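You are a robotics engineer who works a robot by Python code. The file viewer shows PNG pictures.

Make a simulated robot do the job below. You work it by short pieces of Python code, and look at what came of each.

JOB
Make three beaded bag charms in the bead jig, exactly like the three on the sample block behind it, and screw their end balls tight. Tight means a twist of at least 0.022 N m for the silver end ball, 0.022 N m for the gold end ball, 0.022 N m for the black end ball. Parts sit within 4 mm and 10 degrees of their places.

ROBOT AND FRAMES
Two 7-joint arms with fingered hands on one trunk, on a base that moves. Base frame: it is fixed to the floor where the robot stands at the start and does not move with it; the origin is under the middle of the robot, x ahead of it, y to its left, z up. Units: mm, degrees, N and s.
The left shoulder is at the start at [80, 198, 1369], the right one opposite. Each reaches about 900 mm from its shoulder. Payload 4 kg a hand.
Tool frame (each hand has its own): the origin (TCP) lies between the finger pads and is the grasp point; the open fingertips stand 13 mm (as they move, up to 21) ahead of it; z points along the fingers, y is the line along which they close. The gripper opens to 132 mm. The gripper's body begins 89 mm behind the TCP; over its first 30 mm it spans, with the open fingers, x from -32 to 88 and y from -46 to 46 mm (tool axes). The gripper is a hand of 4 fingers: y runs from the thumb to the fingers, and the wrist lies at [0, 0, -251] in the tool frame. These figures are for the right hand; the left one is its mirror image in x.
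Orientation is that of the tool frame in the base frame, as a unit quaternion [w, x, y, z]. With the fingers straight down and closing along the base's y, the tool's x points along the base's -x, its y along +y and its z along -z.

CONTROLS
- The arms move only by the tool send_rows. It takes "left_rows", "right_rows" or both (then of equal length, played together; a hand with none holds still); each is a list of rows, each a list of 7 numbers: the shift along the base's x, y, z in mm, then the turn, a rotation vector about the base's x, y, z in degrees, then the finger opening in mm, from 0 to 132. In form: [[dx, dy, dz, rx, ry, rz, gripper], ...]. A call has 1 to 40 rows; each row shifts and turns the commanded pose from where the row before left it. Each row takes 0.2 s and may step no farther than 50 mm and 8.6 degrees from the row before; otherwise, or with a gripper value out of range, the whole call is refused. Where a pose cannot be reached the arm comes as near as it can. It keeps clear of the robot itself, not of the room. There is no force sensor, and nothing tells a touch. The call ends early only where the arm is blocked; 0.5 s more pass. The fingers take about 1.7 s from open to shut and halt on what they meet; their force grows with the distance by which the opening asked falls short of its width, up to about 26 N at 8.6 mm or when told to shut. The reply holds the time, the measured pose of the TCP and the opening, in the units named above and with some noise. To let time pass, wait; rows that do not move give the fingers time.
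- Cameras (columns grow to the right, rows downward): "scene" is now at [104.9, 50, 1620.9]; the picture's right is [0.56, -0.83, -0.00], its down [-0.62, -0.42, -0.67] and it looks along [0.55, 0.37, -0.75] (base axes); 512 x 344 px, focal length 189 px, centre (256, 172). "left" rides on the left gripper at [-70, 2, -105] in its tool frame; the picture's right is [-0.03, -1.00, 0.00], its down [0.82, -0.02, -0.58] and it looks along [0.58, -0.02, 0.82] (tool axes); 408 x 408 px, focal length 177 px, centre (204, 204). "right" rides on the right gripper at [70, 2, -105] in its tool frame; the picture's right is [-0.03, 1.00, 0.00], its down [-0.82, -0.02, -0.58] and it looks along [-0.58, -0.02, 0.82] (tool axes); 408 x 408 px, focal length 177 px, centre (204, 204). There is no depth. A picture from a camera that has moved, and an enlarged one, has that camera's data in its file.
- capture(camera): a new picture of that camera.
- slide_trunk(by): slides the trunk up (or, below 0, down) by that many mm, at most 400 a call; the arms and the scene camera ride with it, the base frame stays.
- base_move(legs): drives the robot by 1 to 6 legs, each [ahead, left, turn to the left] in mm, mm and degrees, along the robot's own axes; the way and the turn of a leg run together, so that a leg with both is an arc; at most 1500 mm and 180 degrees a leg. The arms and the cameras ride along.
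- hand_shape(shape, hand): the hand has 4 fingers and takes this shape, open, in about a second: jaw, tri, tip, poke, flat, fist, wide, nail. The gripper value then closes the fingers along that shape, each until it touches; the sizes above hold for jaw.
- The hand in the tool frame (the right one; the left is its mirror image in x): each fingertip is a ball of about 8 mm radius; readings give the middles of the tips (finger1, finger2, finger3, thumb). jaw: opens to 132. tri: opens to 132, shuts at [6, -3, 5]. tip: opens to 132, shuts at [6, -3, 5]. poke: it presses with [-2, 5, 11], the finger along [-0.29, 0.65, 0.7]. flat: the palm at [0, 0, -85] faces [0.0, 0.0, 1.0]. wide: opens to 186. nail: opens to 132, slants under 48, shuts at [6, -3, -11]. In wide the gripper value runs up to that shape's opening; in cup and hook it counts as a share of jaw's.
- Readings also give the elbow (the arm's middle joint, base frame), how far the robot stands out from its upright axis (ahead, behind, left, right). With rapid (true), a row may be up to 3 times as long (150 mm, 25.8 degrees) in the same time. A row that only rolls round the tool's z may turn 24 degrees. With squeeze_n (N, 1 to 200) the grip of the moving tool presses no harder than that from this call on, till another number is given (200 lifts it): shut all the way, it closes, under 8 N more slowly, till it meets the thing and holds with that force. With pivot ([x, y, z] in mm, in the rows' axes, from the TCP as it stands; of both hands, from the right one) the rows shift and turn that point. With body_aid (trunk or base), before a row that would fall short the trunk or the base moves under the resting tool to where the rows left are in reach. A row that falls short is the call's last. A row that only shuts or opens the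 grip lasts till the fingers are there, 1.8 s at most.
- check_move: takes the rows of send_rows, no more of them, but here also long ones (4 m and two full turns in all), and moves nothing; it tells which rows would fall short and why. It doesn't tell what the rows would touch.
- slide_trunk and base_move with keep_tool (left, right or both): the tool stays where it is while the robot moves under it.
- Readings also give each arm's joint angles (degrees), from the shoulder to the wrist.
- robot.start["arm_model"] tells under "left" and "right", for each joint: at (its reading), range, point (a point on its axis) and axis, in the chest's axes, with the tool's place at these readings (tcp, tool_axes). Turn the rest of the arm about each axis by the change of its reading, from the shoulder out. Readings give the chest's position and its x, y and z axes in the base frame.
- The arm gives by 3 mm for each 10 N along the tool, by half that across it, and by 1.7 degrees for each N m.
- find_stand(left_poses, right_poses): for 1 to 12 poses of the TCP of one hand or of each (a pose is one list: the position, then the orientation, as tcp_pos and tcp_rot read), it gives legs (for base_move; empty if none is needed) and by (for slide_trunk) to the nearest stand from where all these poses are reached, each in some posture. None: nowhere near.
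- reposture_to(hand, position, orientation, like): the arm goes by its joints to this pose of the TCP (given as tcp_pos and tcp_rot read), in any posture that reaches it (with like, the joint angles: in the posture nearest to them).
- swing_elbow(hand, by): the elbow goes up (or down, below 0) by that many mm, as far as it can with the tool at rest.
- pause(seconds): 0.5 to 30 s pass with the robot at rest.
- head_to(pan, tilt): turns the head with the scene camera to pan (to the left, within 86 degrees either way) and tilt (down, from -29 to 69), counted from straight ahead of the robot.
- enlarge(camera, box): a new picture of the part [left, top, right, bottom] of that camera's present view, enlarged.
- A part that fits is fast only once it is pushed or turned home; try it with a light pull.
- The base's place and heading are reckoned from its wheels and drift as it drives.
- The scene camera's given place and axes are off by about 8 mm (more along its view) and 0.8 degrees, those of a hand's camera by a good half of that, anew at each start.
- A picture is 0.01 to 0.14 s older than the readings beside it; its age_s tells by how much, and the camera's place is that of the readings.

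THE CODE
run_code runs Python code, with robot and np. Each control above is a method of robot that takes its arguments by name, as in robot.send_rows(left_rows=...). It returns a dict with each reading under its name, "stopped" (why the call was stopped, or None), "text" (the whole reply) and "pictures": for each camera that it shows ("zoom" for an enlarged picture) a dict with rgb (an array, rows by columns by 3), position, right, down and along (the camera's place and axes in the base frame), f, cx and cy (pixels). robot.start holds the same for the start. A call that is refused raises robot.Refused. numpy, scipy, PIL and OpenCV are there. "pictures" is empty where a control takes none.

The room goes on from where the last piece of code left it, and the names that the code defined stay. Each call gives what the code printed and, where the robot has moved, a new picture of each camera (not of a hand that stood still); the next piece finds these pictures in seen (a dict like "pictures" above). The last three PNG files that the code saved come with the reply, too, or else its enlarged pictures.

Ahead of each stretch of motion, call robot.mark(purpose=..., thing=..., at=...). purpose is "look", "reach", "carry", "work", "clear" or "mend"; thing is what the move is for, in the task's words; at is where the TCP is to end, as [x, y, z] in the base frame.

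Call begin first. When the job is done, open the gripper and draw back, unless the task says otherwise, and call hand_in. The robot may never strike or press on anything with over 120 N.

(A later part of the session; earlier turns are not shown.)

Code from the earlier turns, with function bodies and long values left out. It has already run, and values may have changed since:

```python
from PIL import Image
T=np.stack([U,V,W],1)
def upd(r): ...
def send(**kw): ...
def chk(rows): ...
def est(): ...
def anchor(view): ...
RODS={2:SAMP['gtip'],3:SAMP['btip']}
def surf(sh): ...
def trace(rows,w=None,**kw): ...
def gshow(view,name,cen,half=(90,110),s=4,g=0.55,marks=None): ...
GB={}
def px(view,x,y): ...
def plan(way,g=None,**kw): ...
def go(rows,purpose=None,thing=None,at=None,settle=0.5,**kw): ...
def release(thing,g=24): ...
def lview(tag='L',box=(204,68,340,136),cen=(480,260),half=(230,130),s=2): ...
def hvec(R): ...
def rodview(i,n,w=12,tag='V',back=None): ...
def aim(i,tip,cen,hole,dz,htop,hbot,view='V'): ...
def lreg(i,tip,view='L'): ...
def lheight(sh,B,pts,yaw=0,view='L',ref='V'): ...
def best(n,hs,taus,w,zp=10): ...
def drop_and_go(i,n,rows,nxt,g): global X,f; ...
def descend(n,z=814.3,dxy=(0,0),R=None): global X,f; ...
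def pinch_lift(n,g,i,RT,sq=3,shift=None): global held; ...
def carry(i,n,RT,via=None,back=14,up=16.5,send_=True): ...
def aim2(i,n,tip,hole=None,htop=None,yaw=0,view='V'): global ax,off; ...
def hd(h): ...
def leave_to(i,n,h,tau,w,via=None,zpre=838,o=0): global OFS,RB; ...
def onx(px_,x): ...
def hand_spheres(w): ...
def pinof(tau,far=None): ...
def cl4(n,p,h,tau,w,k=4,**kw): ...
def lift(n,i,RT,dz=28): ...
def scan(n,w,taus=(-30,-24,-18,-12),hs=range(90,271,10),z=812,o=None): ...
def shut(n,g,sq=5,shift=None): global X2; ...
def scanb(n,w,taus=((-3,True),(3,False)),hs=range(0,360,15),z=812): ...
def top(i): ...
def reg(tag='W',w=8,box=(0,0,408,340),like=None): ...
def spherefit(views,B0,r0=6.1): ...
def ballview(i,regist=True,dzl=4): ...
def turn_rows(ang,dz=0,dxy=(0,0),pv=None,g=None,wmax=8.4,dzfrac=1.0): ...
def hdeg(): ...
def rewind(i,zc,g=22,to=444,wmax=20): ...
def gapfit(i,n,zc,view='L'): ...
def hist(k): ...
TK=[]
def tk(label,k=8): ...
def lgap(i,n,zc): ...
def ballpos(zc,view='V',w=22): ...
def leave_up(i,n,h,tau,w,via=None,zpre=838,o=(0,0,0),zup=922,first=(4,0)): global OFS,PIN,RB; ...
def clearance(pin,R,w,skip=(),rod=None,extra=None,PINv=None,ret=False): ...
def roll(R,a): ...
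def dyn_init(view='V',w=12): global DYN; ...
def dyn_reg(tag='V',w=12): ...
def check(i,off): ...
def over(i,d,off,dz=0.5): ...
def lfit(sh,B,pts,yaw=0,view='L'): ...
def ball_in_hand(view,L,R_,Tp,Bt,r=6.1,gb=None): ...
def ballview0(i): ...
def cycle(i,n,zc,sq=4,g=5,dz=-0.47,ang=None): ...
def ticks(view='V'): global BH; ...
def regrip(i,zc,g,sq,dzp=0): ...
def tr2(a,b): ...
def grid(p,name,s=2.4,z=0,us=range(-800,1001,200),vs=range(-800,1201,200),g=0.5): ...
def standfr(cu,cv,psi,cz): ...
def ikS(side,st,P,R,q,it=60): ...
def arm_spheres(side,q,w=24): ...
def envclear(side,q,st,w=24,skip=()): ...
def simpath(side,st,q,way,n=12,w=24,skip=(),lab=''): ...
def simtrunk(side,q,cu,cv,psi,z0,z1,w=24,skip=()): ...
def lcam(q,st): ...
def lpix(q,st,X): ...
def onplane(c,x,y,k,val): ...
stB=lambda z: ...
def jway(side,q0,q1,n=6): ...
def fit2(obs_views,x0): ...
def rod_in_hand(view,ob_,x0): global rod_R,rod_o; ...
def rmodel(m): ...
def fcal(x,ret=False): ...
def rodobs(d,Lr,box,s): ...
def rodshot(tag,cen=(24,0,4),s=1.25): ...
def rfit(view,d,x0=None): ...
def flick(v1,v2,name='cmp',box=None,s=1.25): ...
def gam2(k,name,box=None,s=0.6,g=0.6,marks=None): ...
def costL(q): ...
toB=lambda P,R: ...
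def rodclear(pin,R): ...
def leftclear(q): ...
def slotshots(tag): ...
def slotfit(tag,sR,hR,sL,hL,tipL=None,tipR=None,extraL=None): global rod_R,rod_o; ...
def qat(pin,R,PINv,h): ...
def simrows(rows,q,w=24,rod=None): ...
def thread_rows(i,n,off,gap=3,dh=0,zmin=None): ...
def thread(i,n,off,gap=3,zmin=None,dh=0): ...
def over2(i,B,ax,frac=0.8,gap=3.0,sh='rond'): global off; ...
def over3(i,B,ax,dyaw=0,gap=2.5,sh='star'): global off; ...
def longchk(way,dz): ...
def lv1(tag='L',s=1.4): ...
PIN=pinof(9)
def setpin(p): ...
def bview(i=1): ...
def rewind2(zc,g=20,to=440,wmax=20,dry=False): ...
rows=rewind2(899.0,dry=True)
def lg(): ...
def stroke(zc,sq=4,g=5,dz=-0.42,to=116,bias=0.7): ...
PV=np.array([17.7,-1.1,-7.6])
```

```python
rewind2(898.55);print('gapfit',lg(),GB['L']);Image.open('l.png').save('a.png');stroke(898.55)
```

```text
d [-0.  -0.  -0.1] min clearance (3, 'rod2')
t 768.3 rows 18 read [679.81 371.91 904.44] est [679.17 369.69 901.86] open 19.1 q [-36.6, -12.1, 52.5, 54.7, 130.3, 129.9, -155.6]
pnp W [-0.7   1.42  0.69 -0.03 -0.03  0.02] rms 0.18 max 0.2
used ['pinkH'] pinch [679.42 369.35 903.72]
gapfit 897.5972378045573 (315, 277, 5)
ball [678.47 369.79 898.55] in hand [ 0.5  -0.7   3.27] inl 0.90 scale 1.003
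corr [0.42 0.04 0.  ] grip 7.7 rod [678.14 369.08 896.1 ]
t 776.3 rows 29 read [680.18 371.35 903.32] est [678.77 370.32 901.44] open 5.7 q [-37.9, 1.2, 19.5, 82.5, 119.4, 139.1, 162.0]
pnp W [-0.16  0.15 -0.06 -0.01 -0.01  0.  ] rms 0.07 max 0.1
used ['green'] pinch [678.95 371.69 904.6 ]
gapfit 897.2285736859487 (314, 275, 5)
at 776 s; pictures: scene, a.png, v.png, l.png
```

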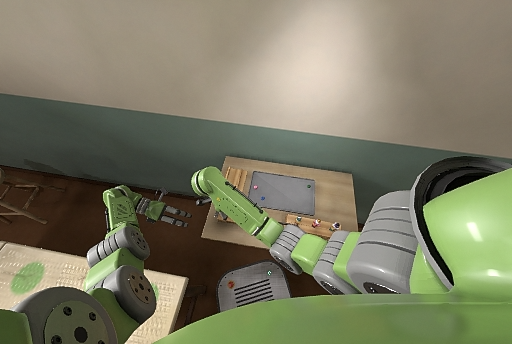

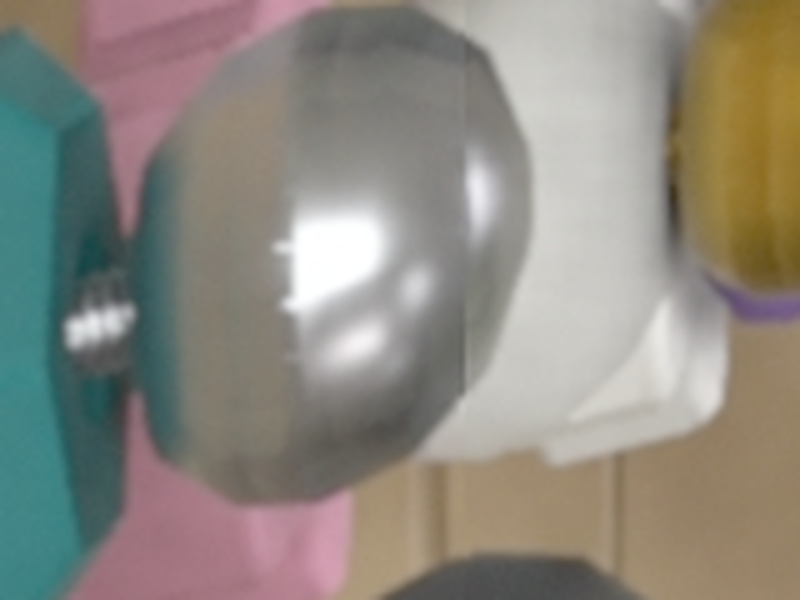

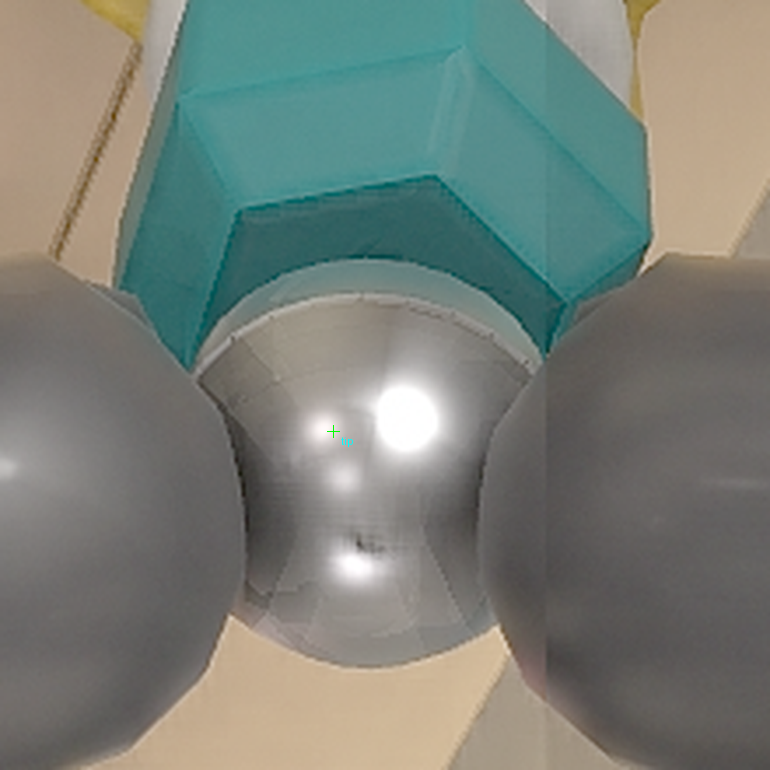

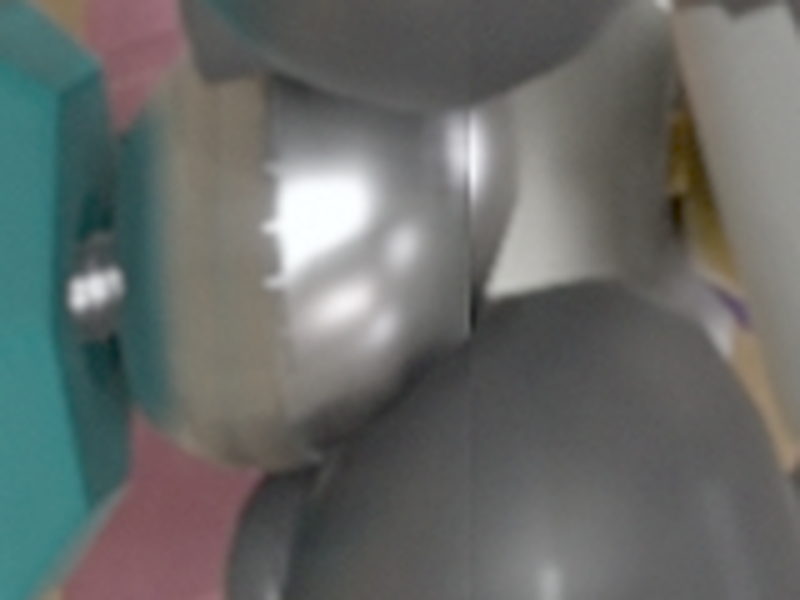

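```python
rewind2(898.05);print('gapfit',lg(),GB['L']);Image.open('l.png').save('a.png');stroke(898.05,dz=-0.47)
```

```text
d [-0.    0.   -0.08] min clearance (3, 'rod2')
t 782.1 rows 18 read [680.59 370.95 902.61] est [679.38 369.71 901.36] open 18.6 q [-36.7, -12.4, 53.0, 54.2, 130.5, 129.3, -155.1]
pnp W [-0.24  0.94  0.31 -0.02 -0.01  0.01] rms 0.13 max 0.2
used ['pinkH'] pinch [679.72 368.5  903.16]
gapfit 897.030724660128 (314, 265, 5)
ball [678.67 370.04 898.05] in hand [ 0.73 -0.75  3.23] inl 0.90 scale 1.002
corr [ 0.41  0.27 -0.  ] grip 8.2 rod [678.34 369.22 896.1 ]
t 790.0 rows 29 read [679.89 371.17 904.  ] est [678.98 370.46 900.89] open 5.3 q [-38.0, 1.7, 18.3, 83.6, 119.0, 139.6, 161.7]
pnp W [-0.4   0.53 -0.2  -0.03 -0.02  0.01] rms 0.20 max 0.2
used ['green'] pinch [678.42 370.47 904.41]
gapfit 896.4243350321368 (314, 262, 5)
at 790 s; pictures: scene, a.png, v.png, l.png
```

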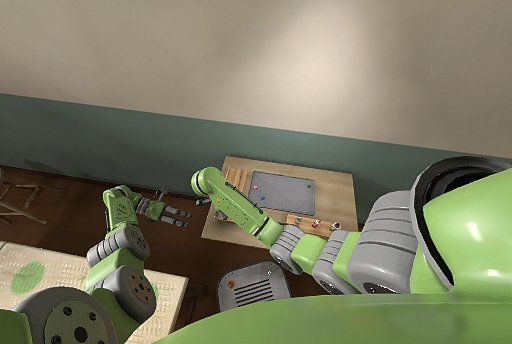

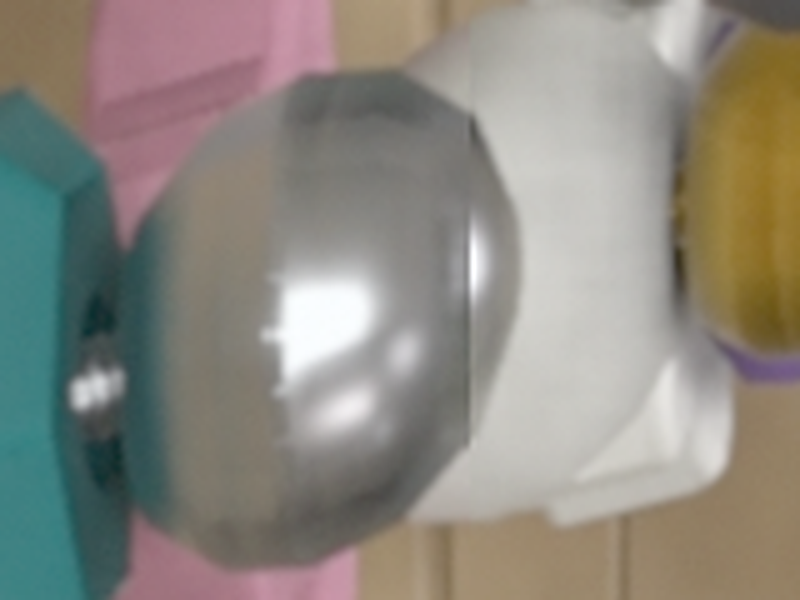

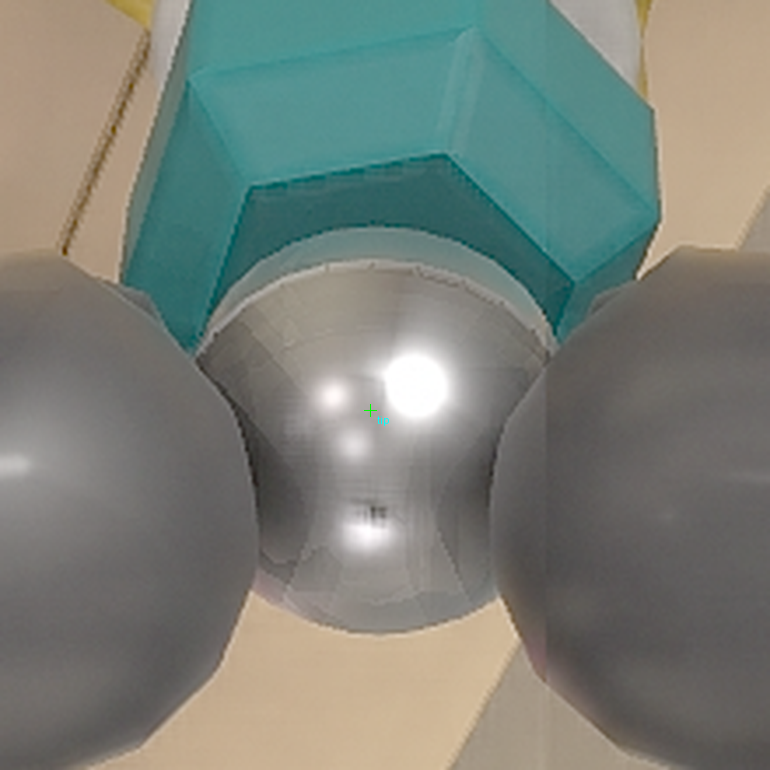

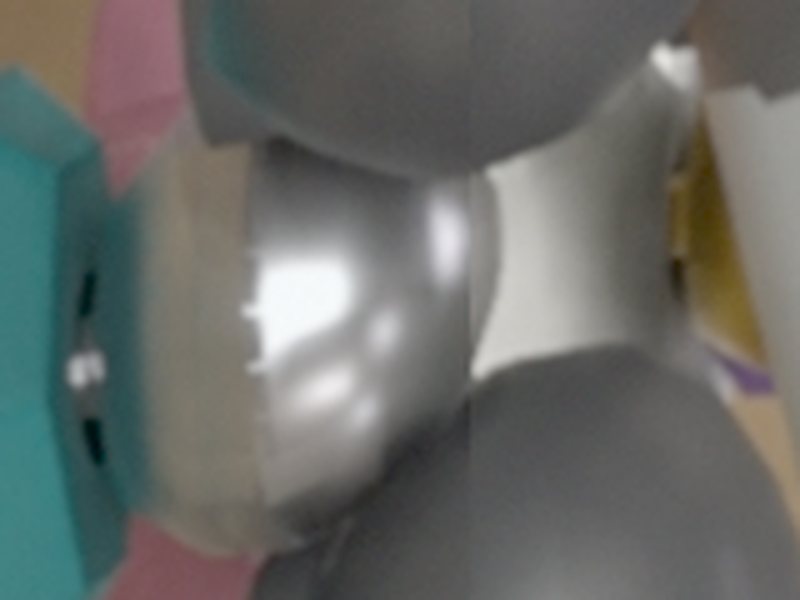

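```python
rewind2(897.55);print('gapfit',lg(),GB['L']);B=ballpos(897.55,w=20)
M=Image.new('RGB',(880,92*len(TK[-8:])));[M.paste(a,(0,92*j)) for j,a in enumerate(TK[-8:])];M.save('tk.png')
```

```text
d [ 0.    0.   -0.03] min clearance (3, 'rod2')
t 796.0 rows 18 read [678.51 371.39 903.79] est [679.58 369.85 900.86] open 19.4 q [-36.7, -11.9, 52.1, 55.1, 129.8, 130.6, -155.8]
pnp W [-1.66  1.71  1.39 -0.03 -0.05  0.02] rms 0.24 max 0.2
used ['pinkH'] pinch [678.77 369.25 904.61]
gapfit 896.4833496165601 (314, 263, 5)
ball [679.75 371.3  897.55] in hand [ 1.97 -0.08  3.03] inl 0.92 scale 0.991
at 796 s; pictures: scene, right, v.png, l.png, tk.png
```

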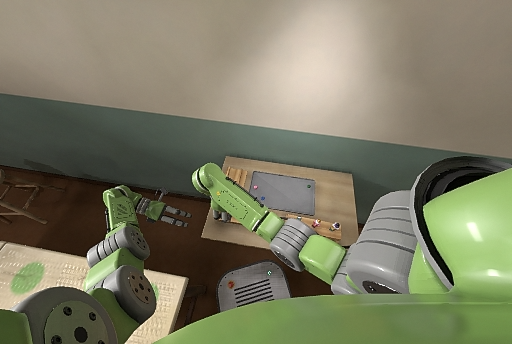

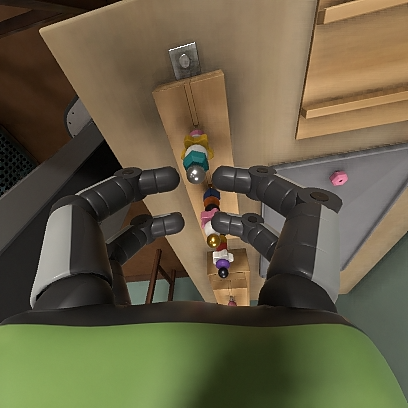

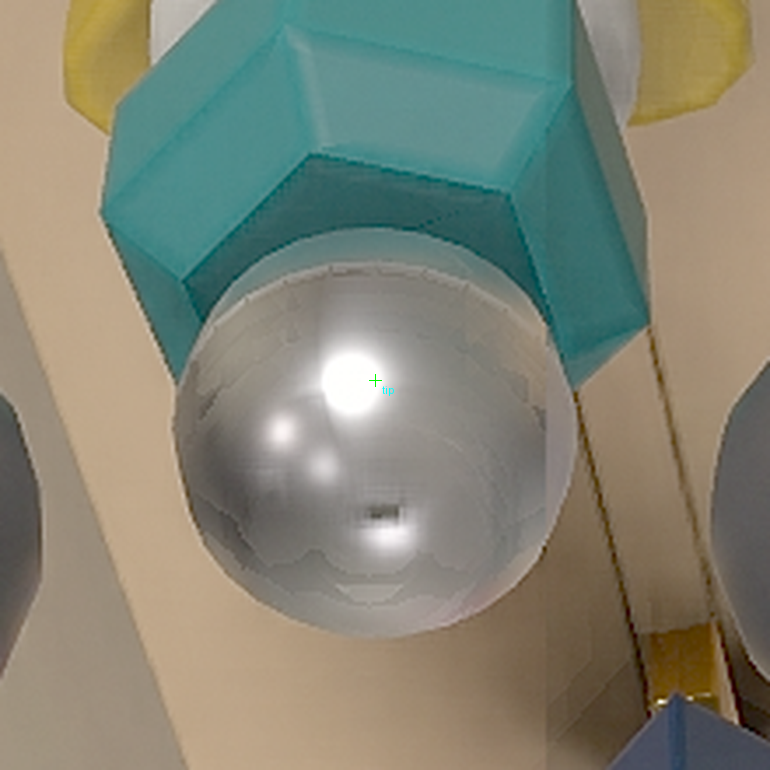

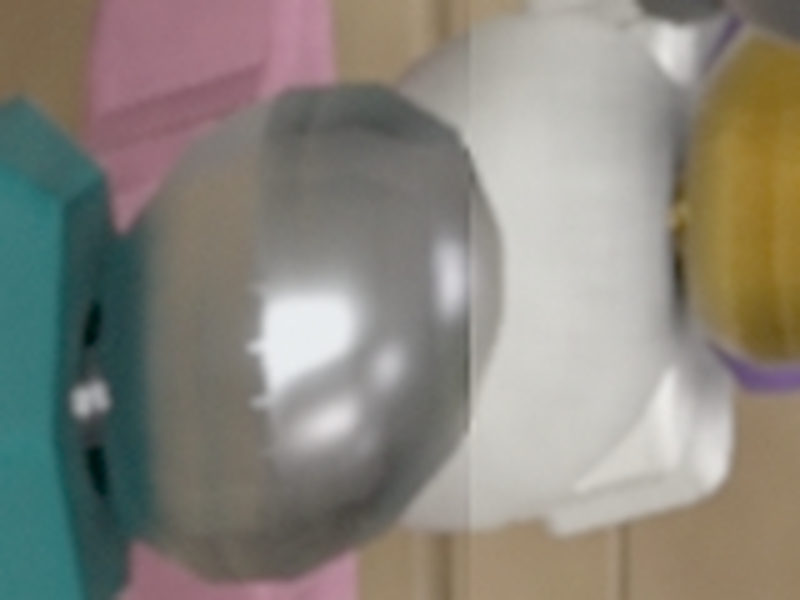

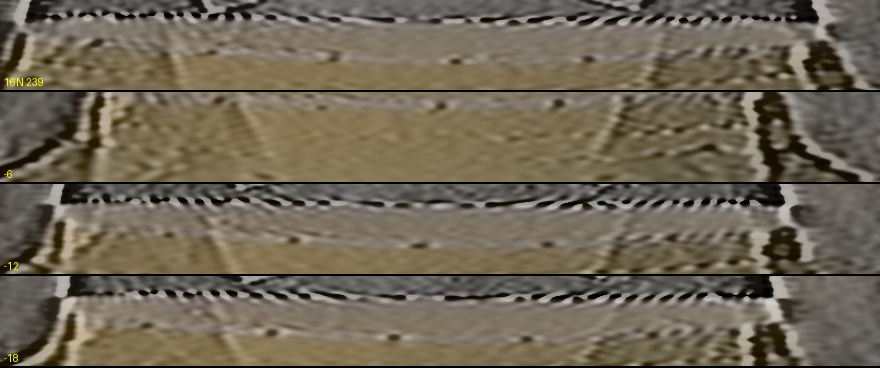

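```python
pe,Re=est();setpin(pe+[0,0,2.1]);anchor('V');PV=np.array([17.7,-1.1,-8.1])
B=ballpos(897.55,w=20);pe,Re=est();B=B-0.7*hvec(Re);RODS[1][:2]=B[:2];d=B-(pe+Re@(PV-PIN));print('corr',d)
r=send(right_rows=[[*map(float,T@d),0,0,0,20],[0,0,0,0,0,0,20],[0,0,0,0,0,0,5]],squeeze_n=4);r=upd(robot.pause(seconds=0.5));print(r['right_opening'],r['right_fingertips'])
TK.clear();tk('4N 440');bview()
```

```text
ball [679.36 369.89 897.55] in hand [ 0.86 -0.21  5.34] inl 0.92 scale 1.013
corr [ 0.88 -0.09 -2.59]
5.9 [[18.5, 11.0, -10.9], [-17.7, 7.3, -12.2], [-18.5, -7.7, -12.5], [18.0, -11.9, -10.8]]
ball in hand [ 0.43 -0.47  3.31] inl 0.55 scale 1.022
pnp W [-0.33  2.23  0.45 -0.03 -0.02  0.02] rms 0.20 max 0.3
used ['pinkH'] pinch [679.91 368.83 902.04]
at 798 s; pictures: scene, right, tk.png, v.png, l.png
```

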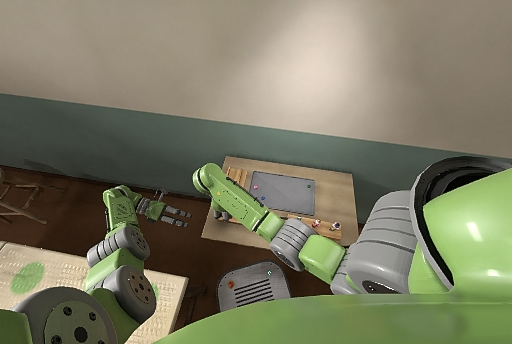

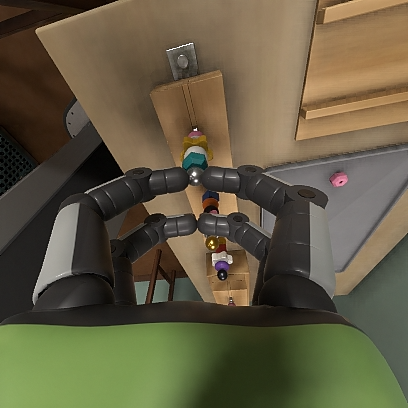

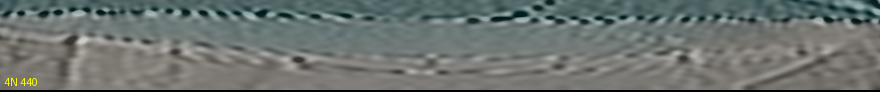

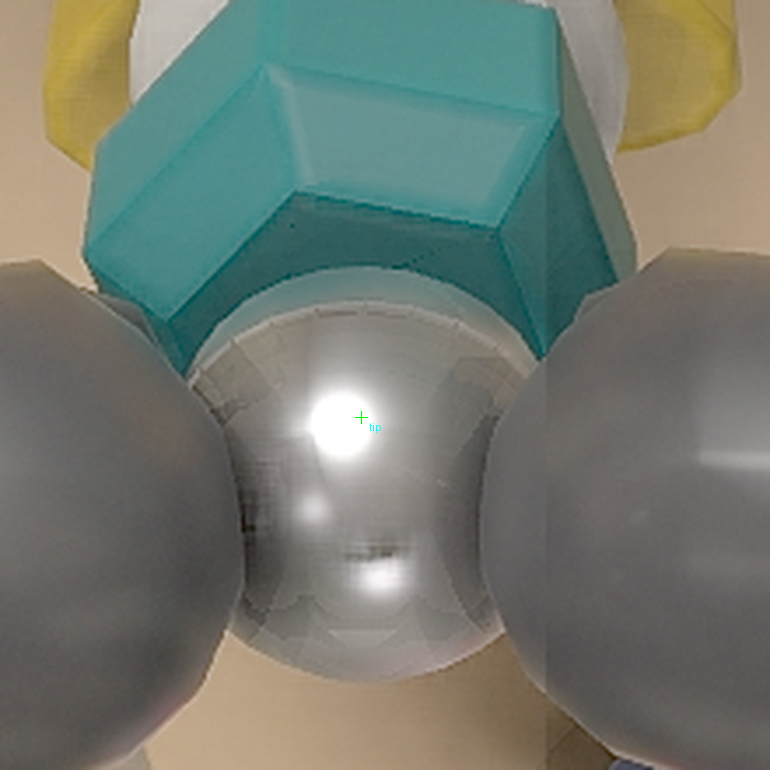

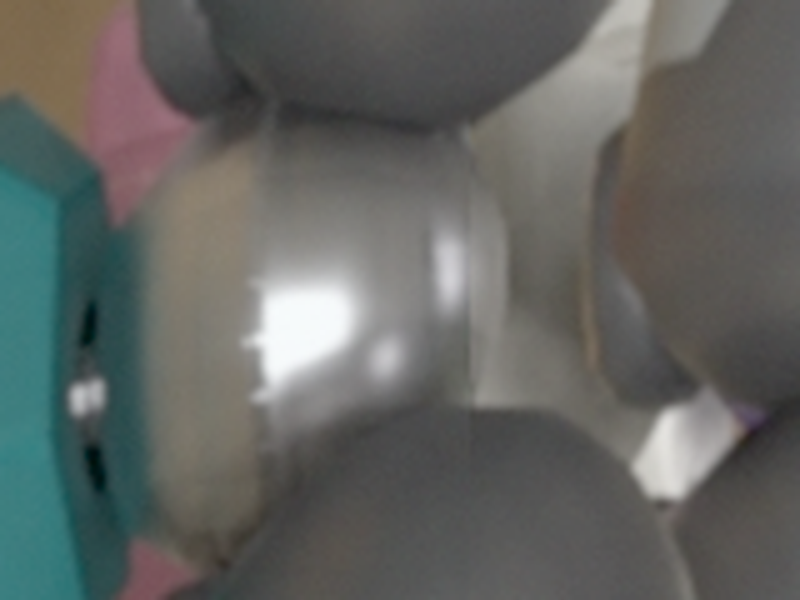

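```python
rows=turn_rows(-140,dz=-0.2,wmax=12);print(min(trace(rows,w=8,rod=1)));go(rows,rapid=True);tk('4N 300');bview()
```

```text
(6, 'rod2')
t 801.5 rows 13 read [679.51 370.24 900.81] est [678.66 367.99 900.16] open 5.9 q [-33.2, -8.9, 31.9, 78.6, 146.8, 120.2, -11.2]
ball in hand [ 0.3  -0.36  3.25] inl 0.50 scale 1.021
used [] pinch [679.46 369.3  900.74]
at 802 s; pictures: scene, right, tk.png, v.png, l.png
```

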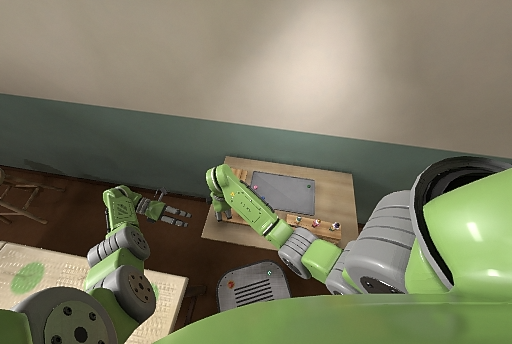

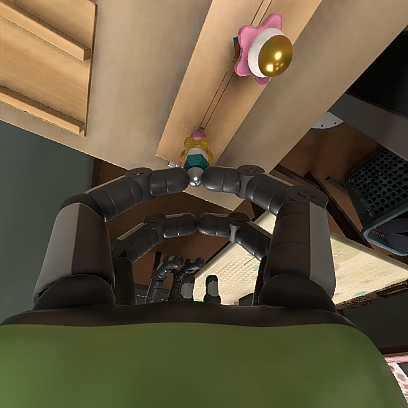

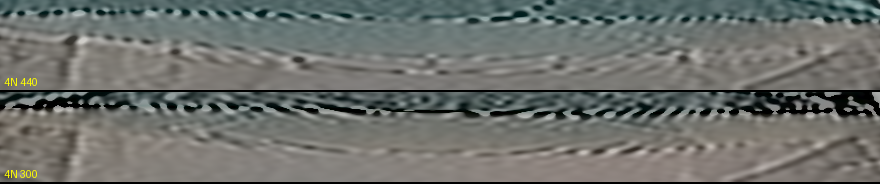

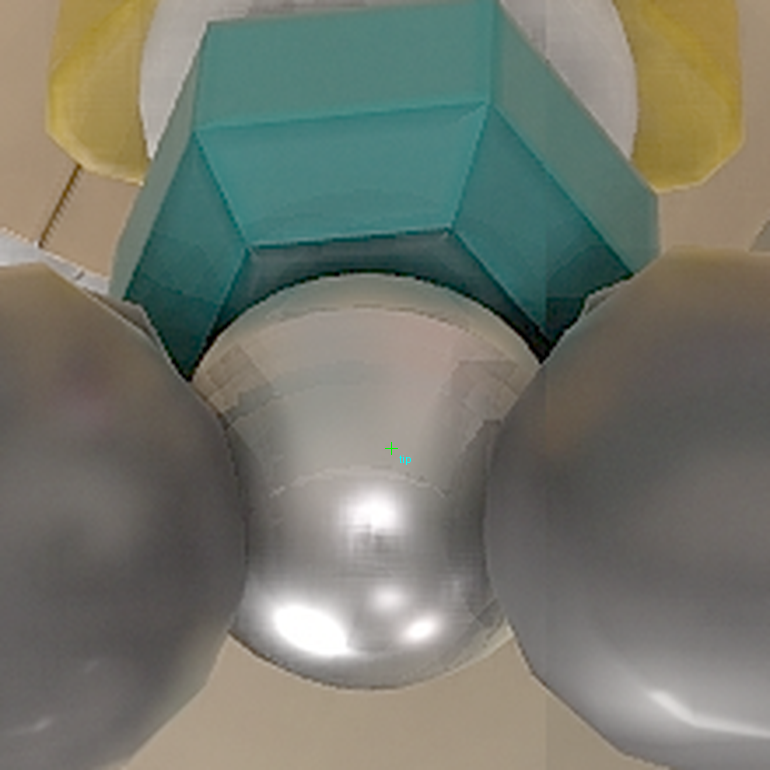

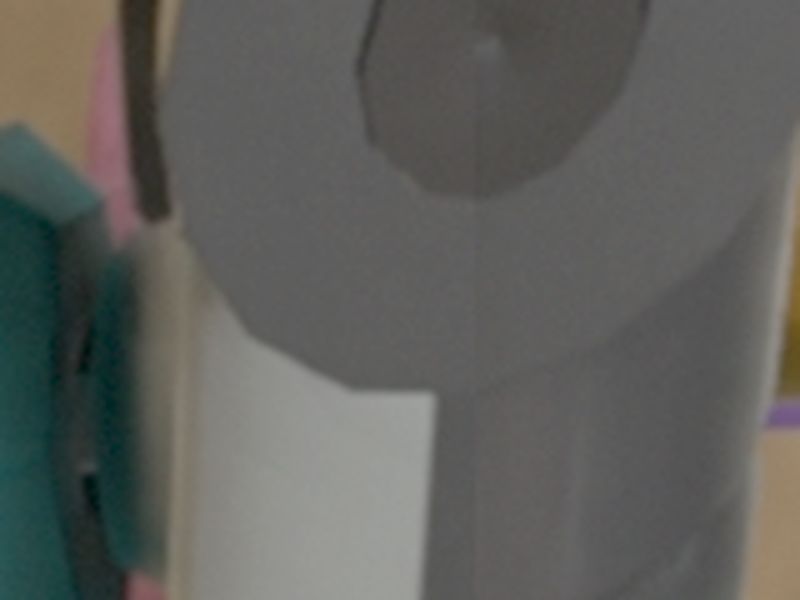

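```python
from scipy.ndimage import gaussian_filter
def avgshot(k=8,box=(172,152,220,200)):
    A=[]
    for j in range(k):
        p=robot.enlarge(camera='right',box=list(box))['pictures']['zoom'];A.append(p['rgb'].astype(float))
    return np.mean(A,0)
def enh(a,s=6,gain=900):
    g_=a.mean(2);g_=gaussian_filter(g_,0.7);o=(128+(g_/gaussian_filter(g_,s)-1)*gain).clip(0,255);return o
AV={}
AV[300]=avgshot();print(AV[300].shape)
Image.fromarray(enh(AV[300]).astype(np.uint8)).resize((1000,1000),Image.BICUBIC).save('e.png')
```

```text
(408, 408, 3)
at 802 s; pictures: e.png
```

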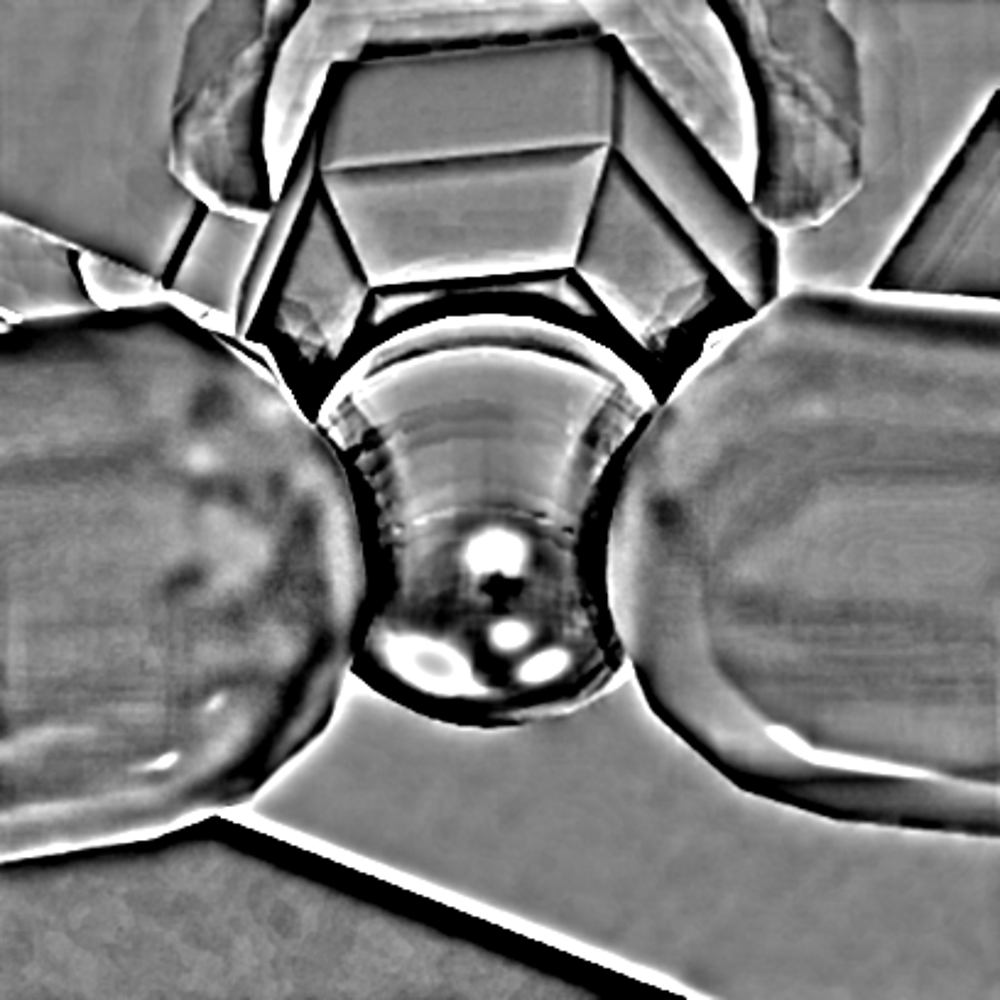

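```python
rows=turn_rows(-57,dz=-0.05);go(rows);tk('4N 243');bview()
```

```text
t 804.0 rows 8 read [678.34 369.71 900.62] est [677.91 369.03 900.11] open 5.6 q [-35.7, -8.1, 26.8, 84.3, 141.8, 115.5, 49.9]
ball in hand [-2.92 -0.41  2.37] inl 0.48 scale 1.005
used [] pinch [678.75 370.19 900.99]
at 804 s; pictures: scene, right, tk.png, v.png, l.png
```

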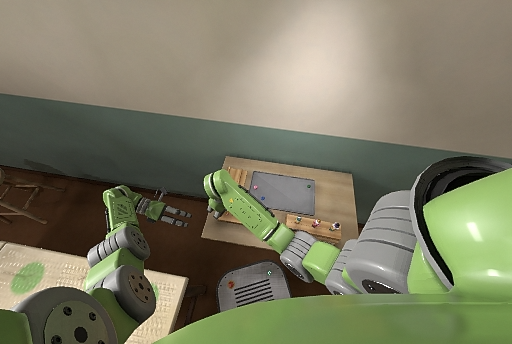

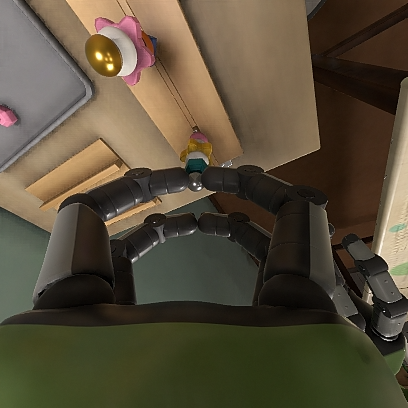

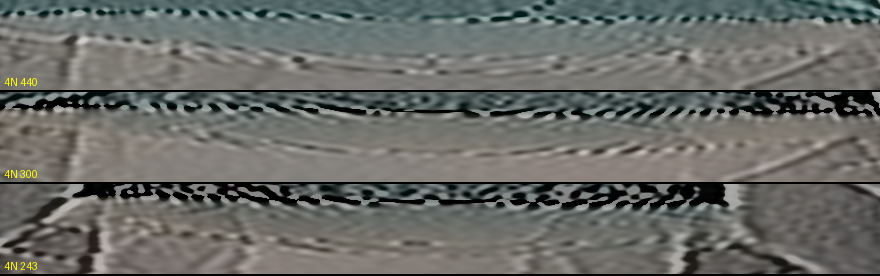

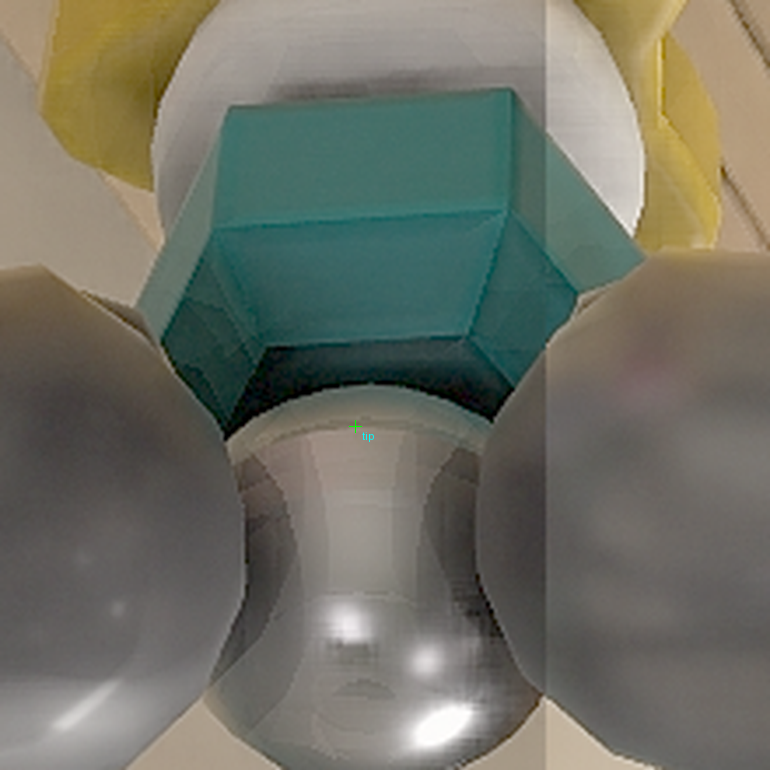

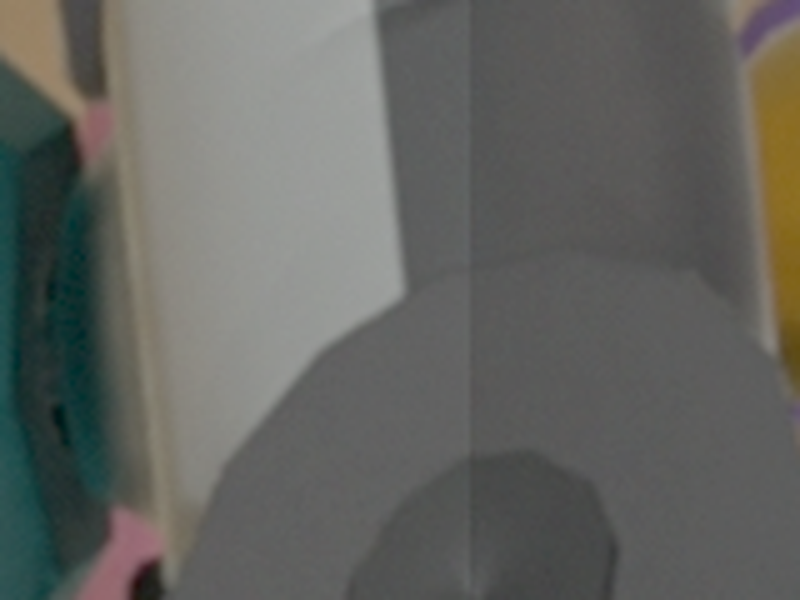

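```python
r=send(right_rows=[[0,0,0,0,0,0,20]]);r=upd(robot.pause(seconds=0.5));bview();B=ballpos(897.3,w=20);print(lg())
```

```text
used [] pinch [678.42 370.16 901.22]
ball [680.58 368.19 897.3 ] in hand [-0.01 -2.76  2.86] inl 0.92 scale 1.012
897.110545041291
at 806 s; pictures: scene, right, v.png, l.png
```

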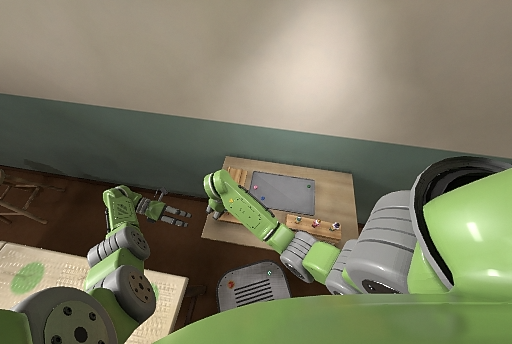

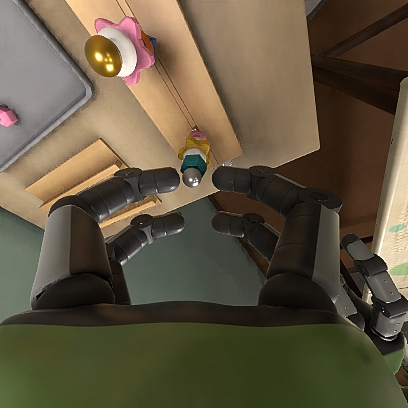

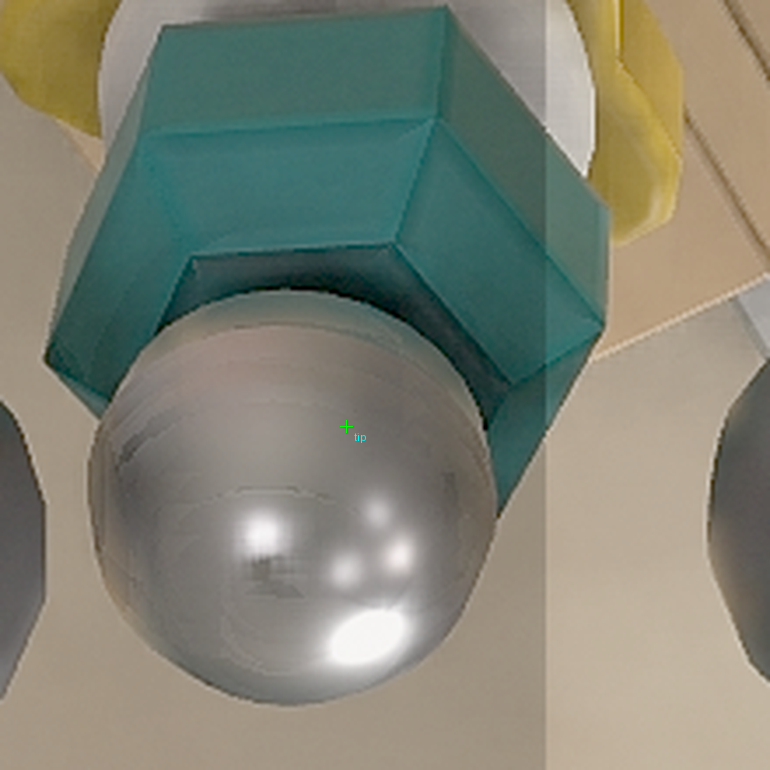

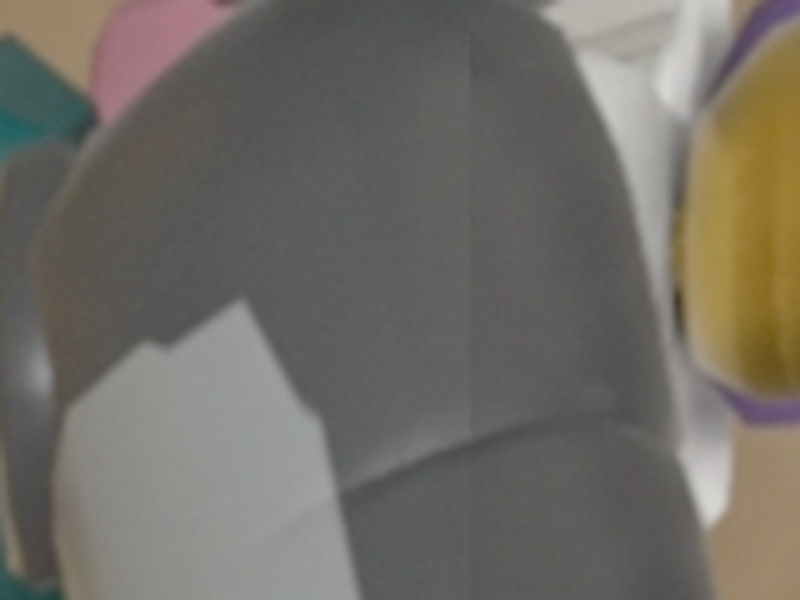

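```python
pe,Re=est();RODS[1][:2]=(B-0.7*hvec(Re))[:2];PV=np.array([17.7,-0.6,-8.3])
cen=pe+Re@(PV-PIN);d=np.r_[RODS[1][:2],897.3]-cen;print(d)
rows=turn_rows(131-hdeg(),dz=d[2],dxy=d[:2],wmax=16,dzfrac=0.2);print(min(trace(rows,rod=1)))
go(rows,rapid=True);bview();B=ballpos(897.3,w=20);print(lg(),GB['L'])
```

```text
[ 2.12 -0.59 -0.2 ]
(3, 'rod2')
t 808.6 rows 9 read [680.49 371.1  900.08] est [680.88 369.76 899.92] open 19.8 q [-38.2, 0.1, 20.1, 82.7, 121.1, 135.0, 150.3]
pnp W [-3.21  0.78  0.57  0.04 -0.04  0.02] rms 0.81 max 1.2
used ['green', 'blueD'] pinch [680.04 368.63 902.09]
ball [680.68 370.05 897.3 ] in hand [0.77 0.05 2.53] inl 0.93 scale 1.007
896.7232797302161 (315, 243, 5)
at 809 s; pictures: scene, right, v.png, l.png
```

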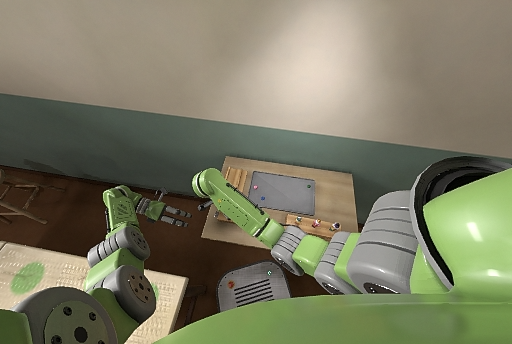

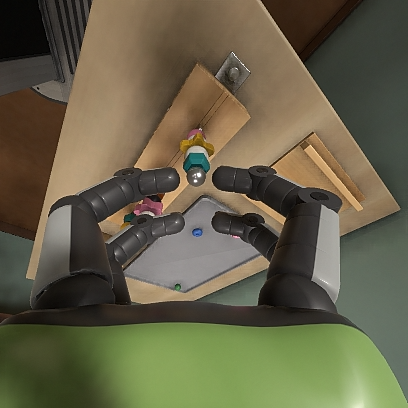

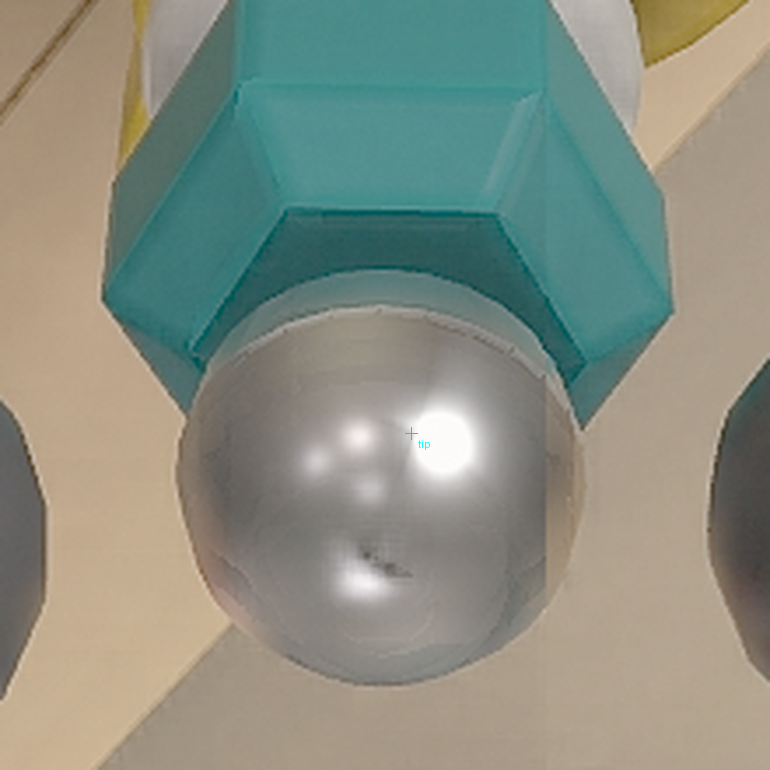

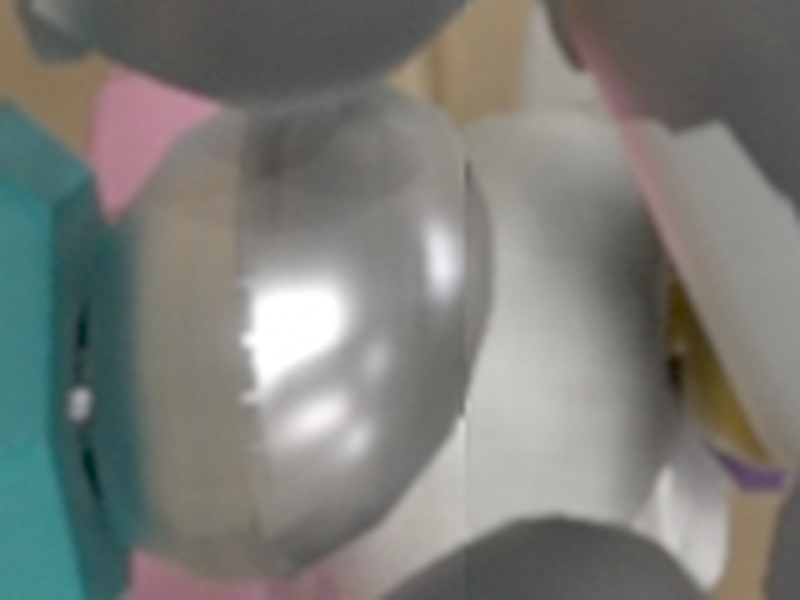

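```python
TK.clear();tk('open 131')
r=send(right_rows=[[0,0,0,0,0,0,0]],squeeze_n=16);r=upd(robot.pause(seconds=0.5));print(r['right_opening'],r['right_fingertips'])
tk('16N 131');bview()
```

```text
ball in hand [0.47 0.02 3.12] inl 0.53 scale 1.014
2.9 [[17.4, 11.1, -10.0], [-17.8, 5.9, -12.0], [-18.8, -5.0, -12.7], [18.6, -11.7, -10.9]]
ball in hand [ 0.52 -0.82  3.1 ] inl 0.55 scale 1.007
pnp W [-1.99  0.85  0.82  0.05 -0.02  0.01] rms 1.09 max 1.7
used ['green', 'blueD'] pinch [680.5  368.33 902.52]
at 810 s; pictures: scene, right, tk.png, v.png, l.png
```

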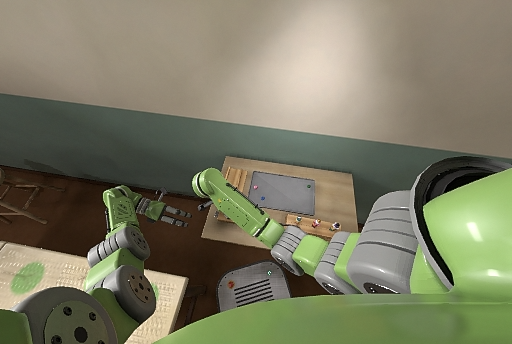

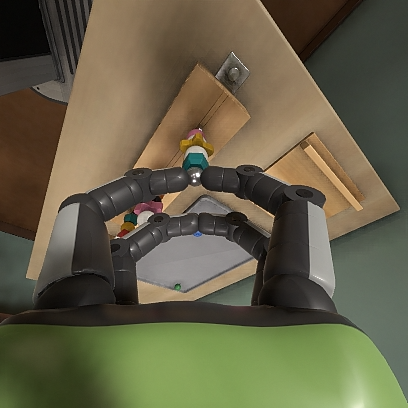

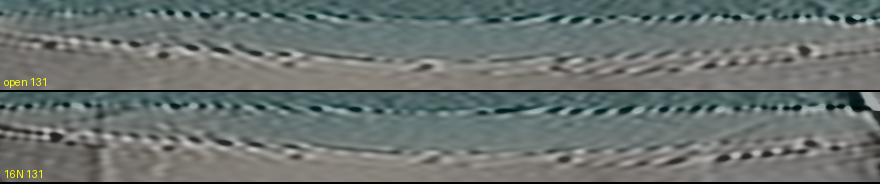

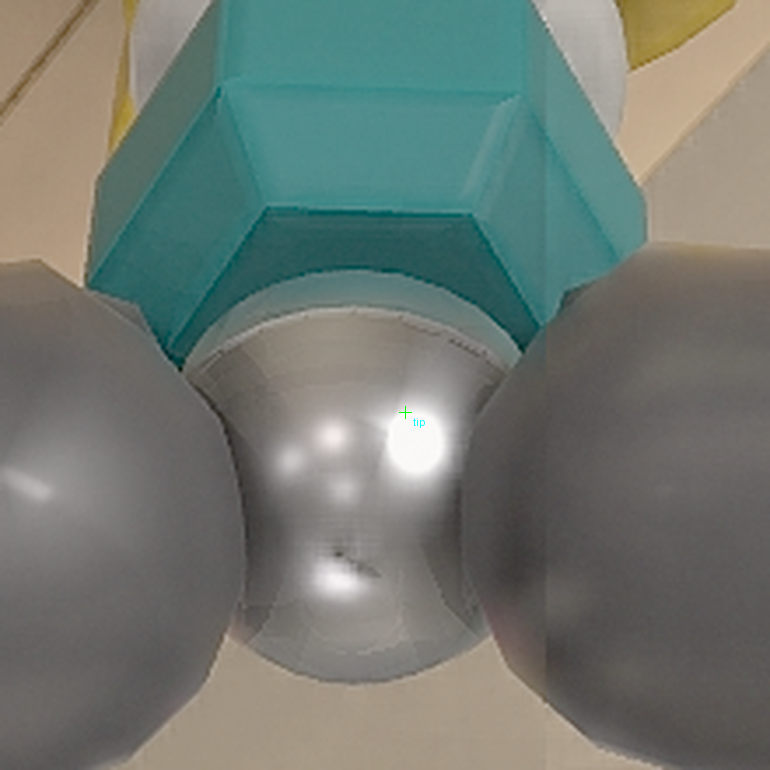

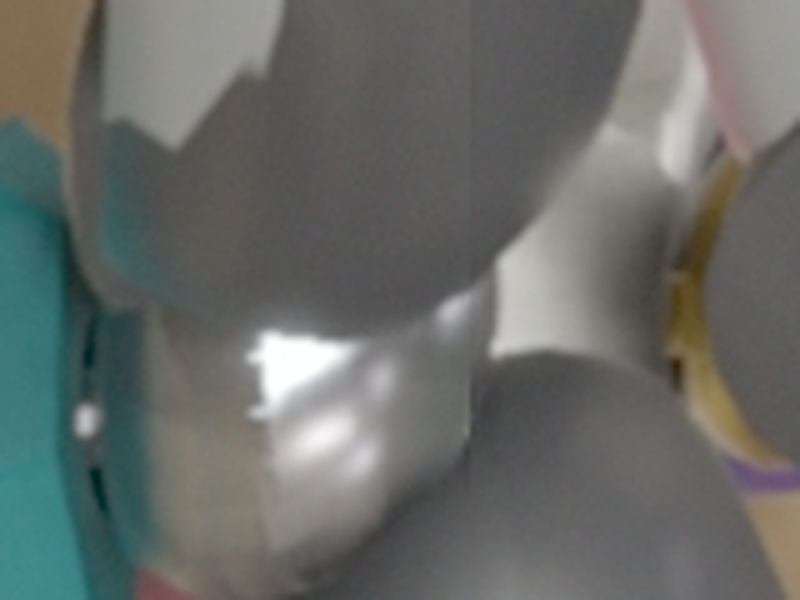

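```python
PV=np.array([17.8,-0.8,-8.0]);LL=[Image.open('l.png').crop((0,250,500,560))]
for lab in('-6','-12'):
    go(turn_rows(-6,wmax=8));tk(lab);bview();LL.append(Image.open('l.png').crop((0,250,500,560)))
M=Image.new('RGB',(1000,620));[M.paste(a,(500*(j%2),310*(j//2))) for j,a in enumerate(LL)];M.save('l.png')
```

```text
t 811.6 rows 2 read [681.47 369.45 901.05] est [680.99 369.74 899.92] open 2.9 q [-37.9, 0.7, 19.7, 82.5, 120.6, 136.6, 154.8]
ball in hand [ 0.39 -0.89  3.29] inl 0.52 scale 1.011
pnp W [-1.43  0.34 -0.21 -0.02 -0.06  0.03] rms 0.35 max 0.5
used ['green'] pinch [680.28 369.26 902.31]
t 812.8 rows 2 read [682.59 370.8  902.12] est [681.1  369.7  899.92] open 2.9 q [-37.7, 1.3, 19.1, 82.5, 120.2, 137.6, 159.9]
ball in hand [ 0.38 -0.81  3.29] inl 0.57 scale 1.009
pnp W [-0.67 -0.14  0.09  0.01 -0.03  0.01] rms 0.20 max 0.3
used ['green'] pinch [681.18 369.23 901.91]
at 813 s; pictures: scene, right, tk.png, v.png, l.png
```

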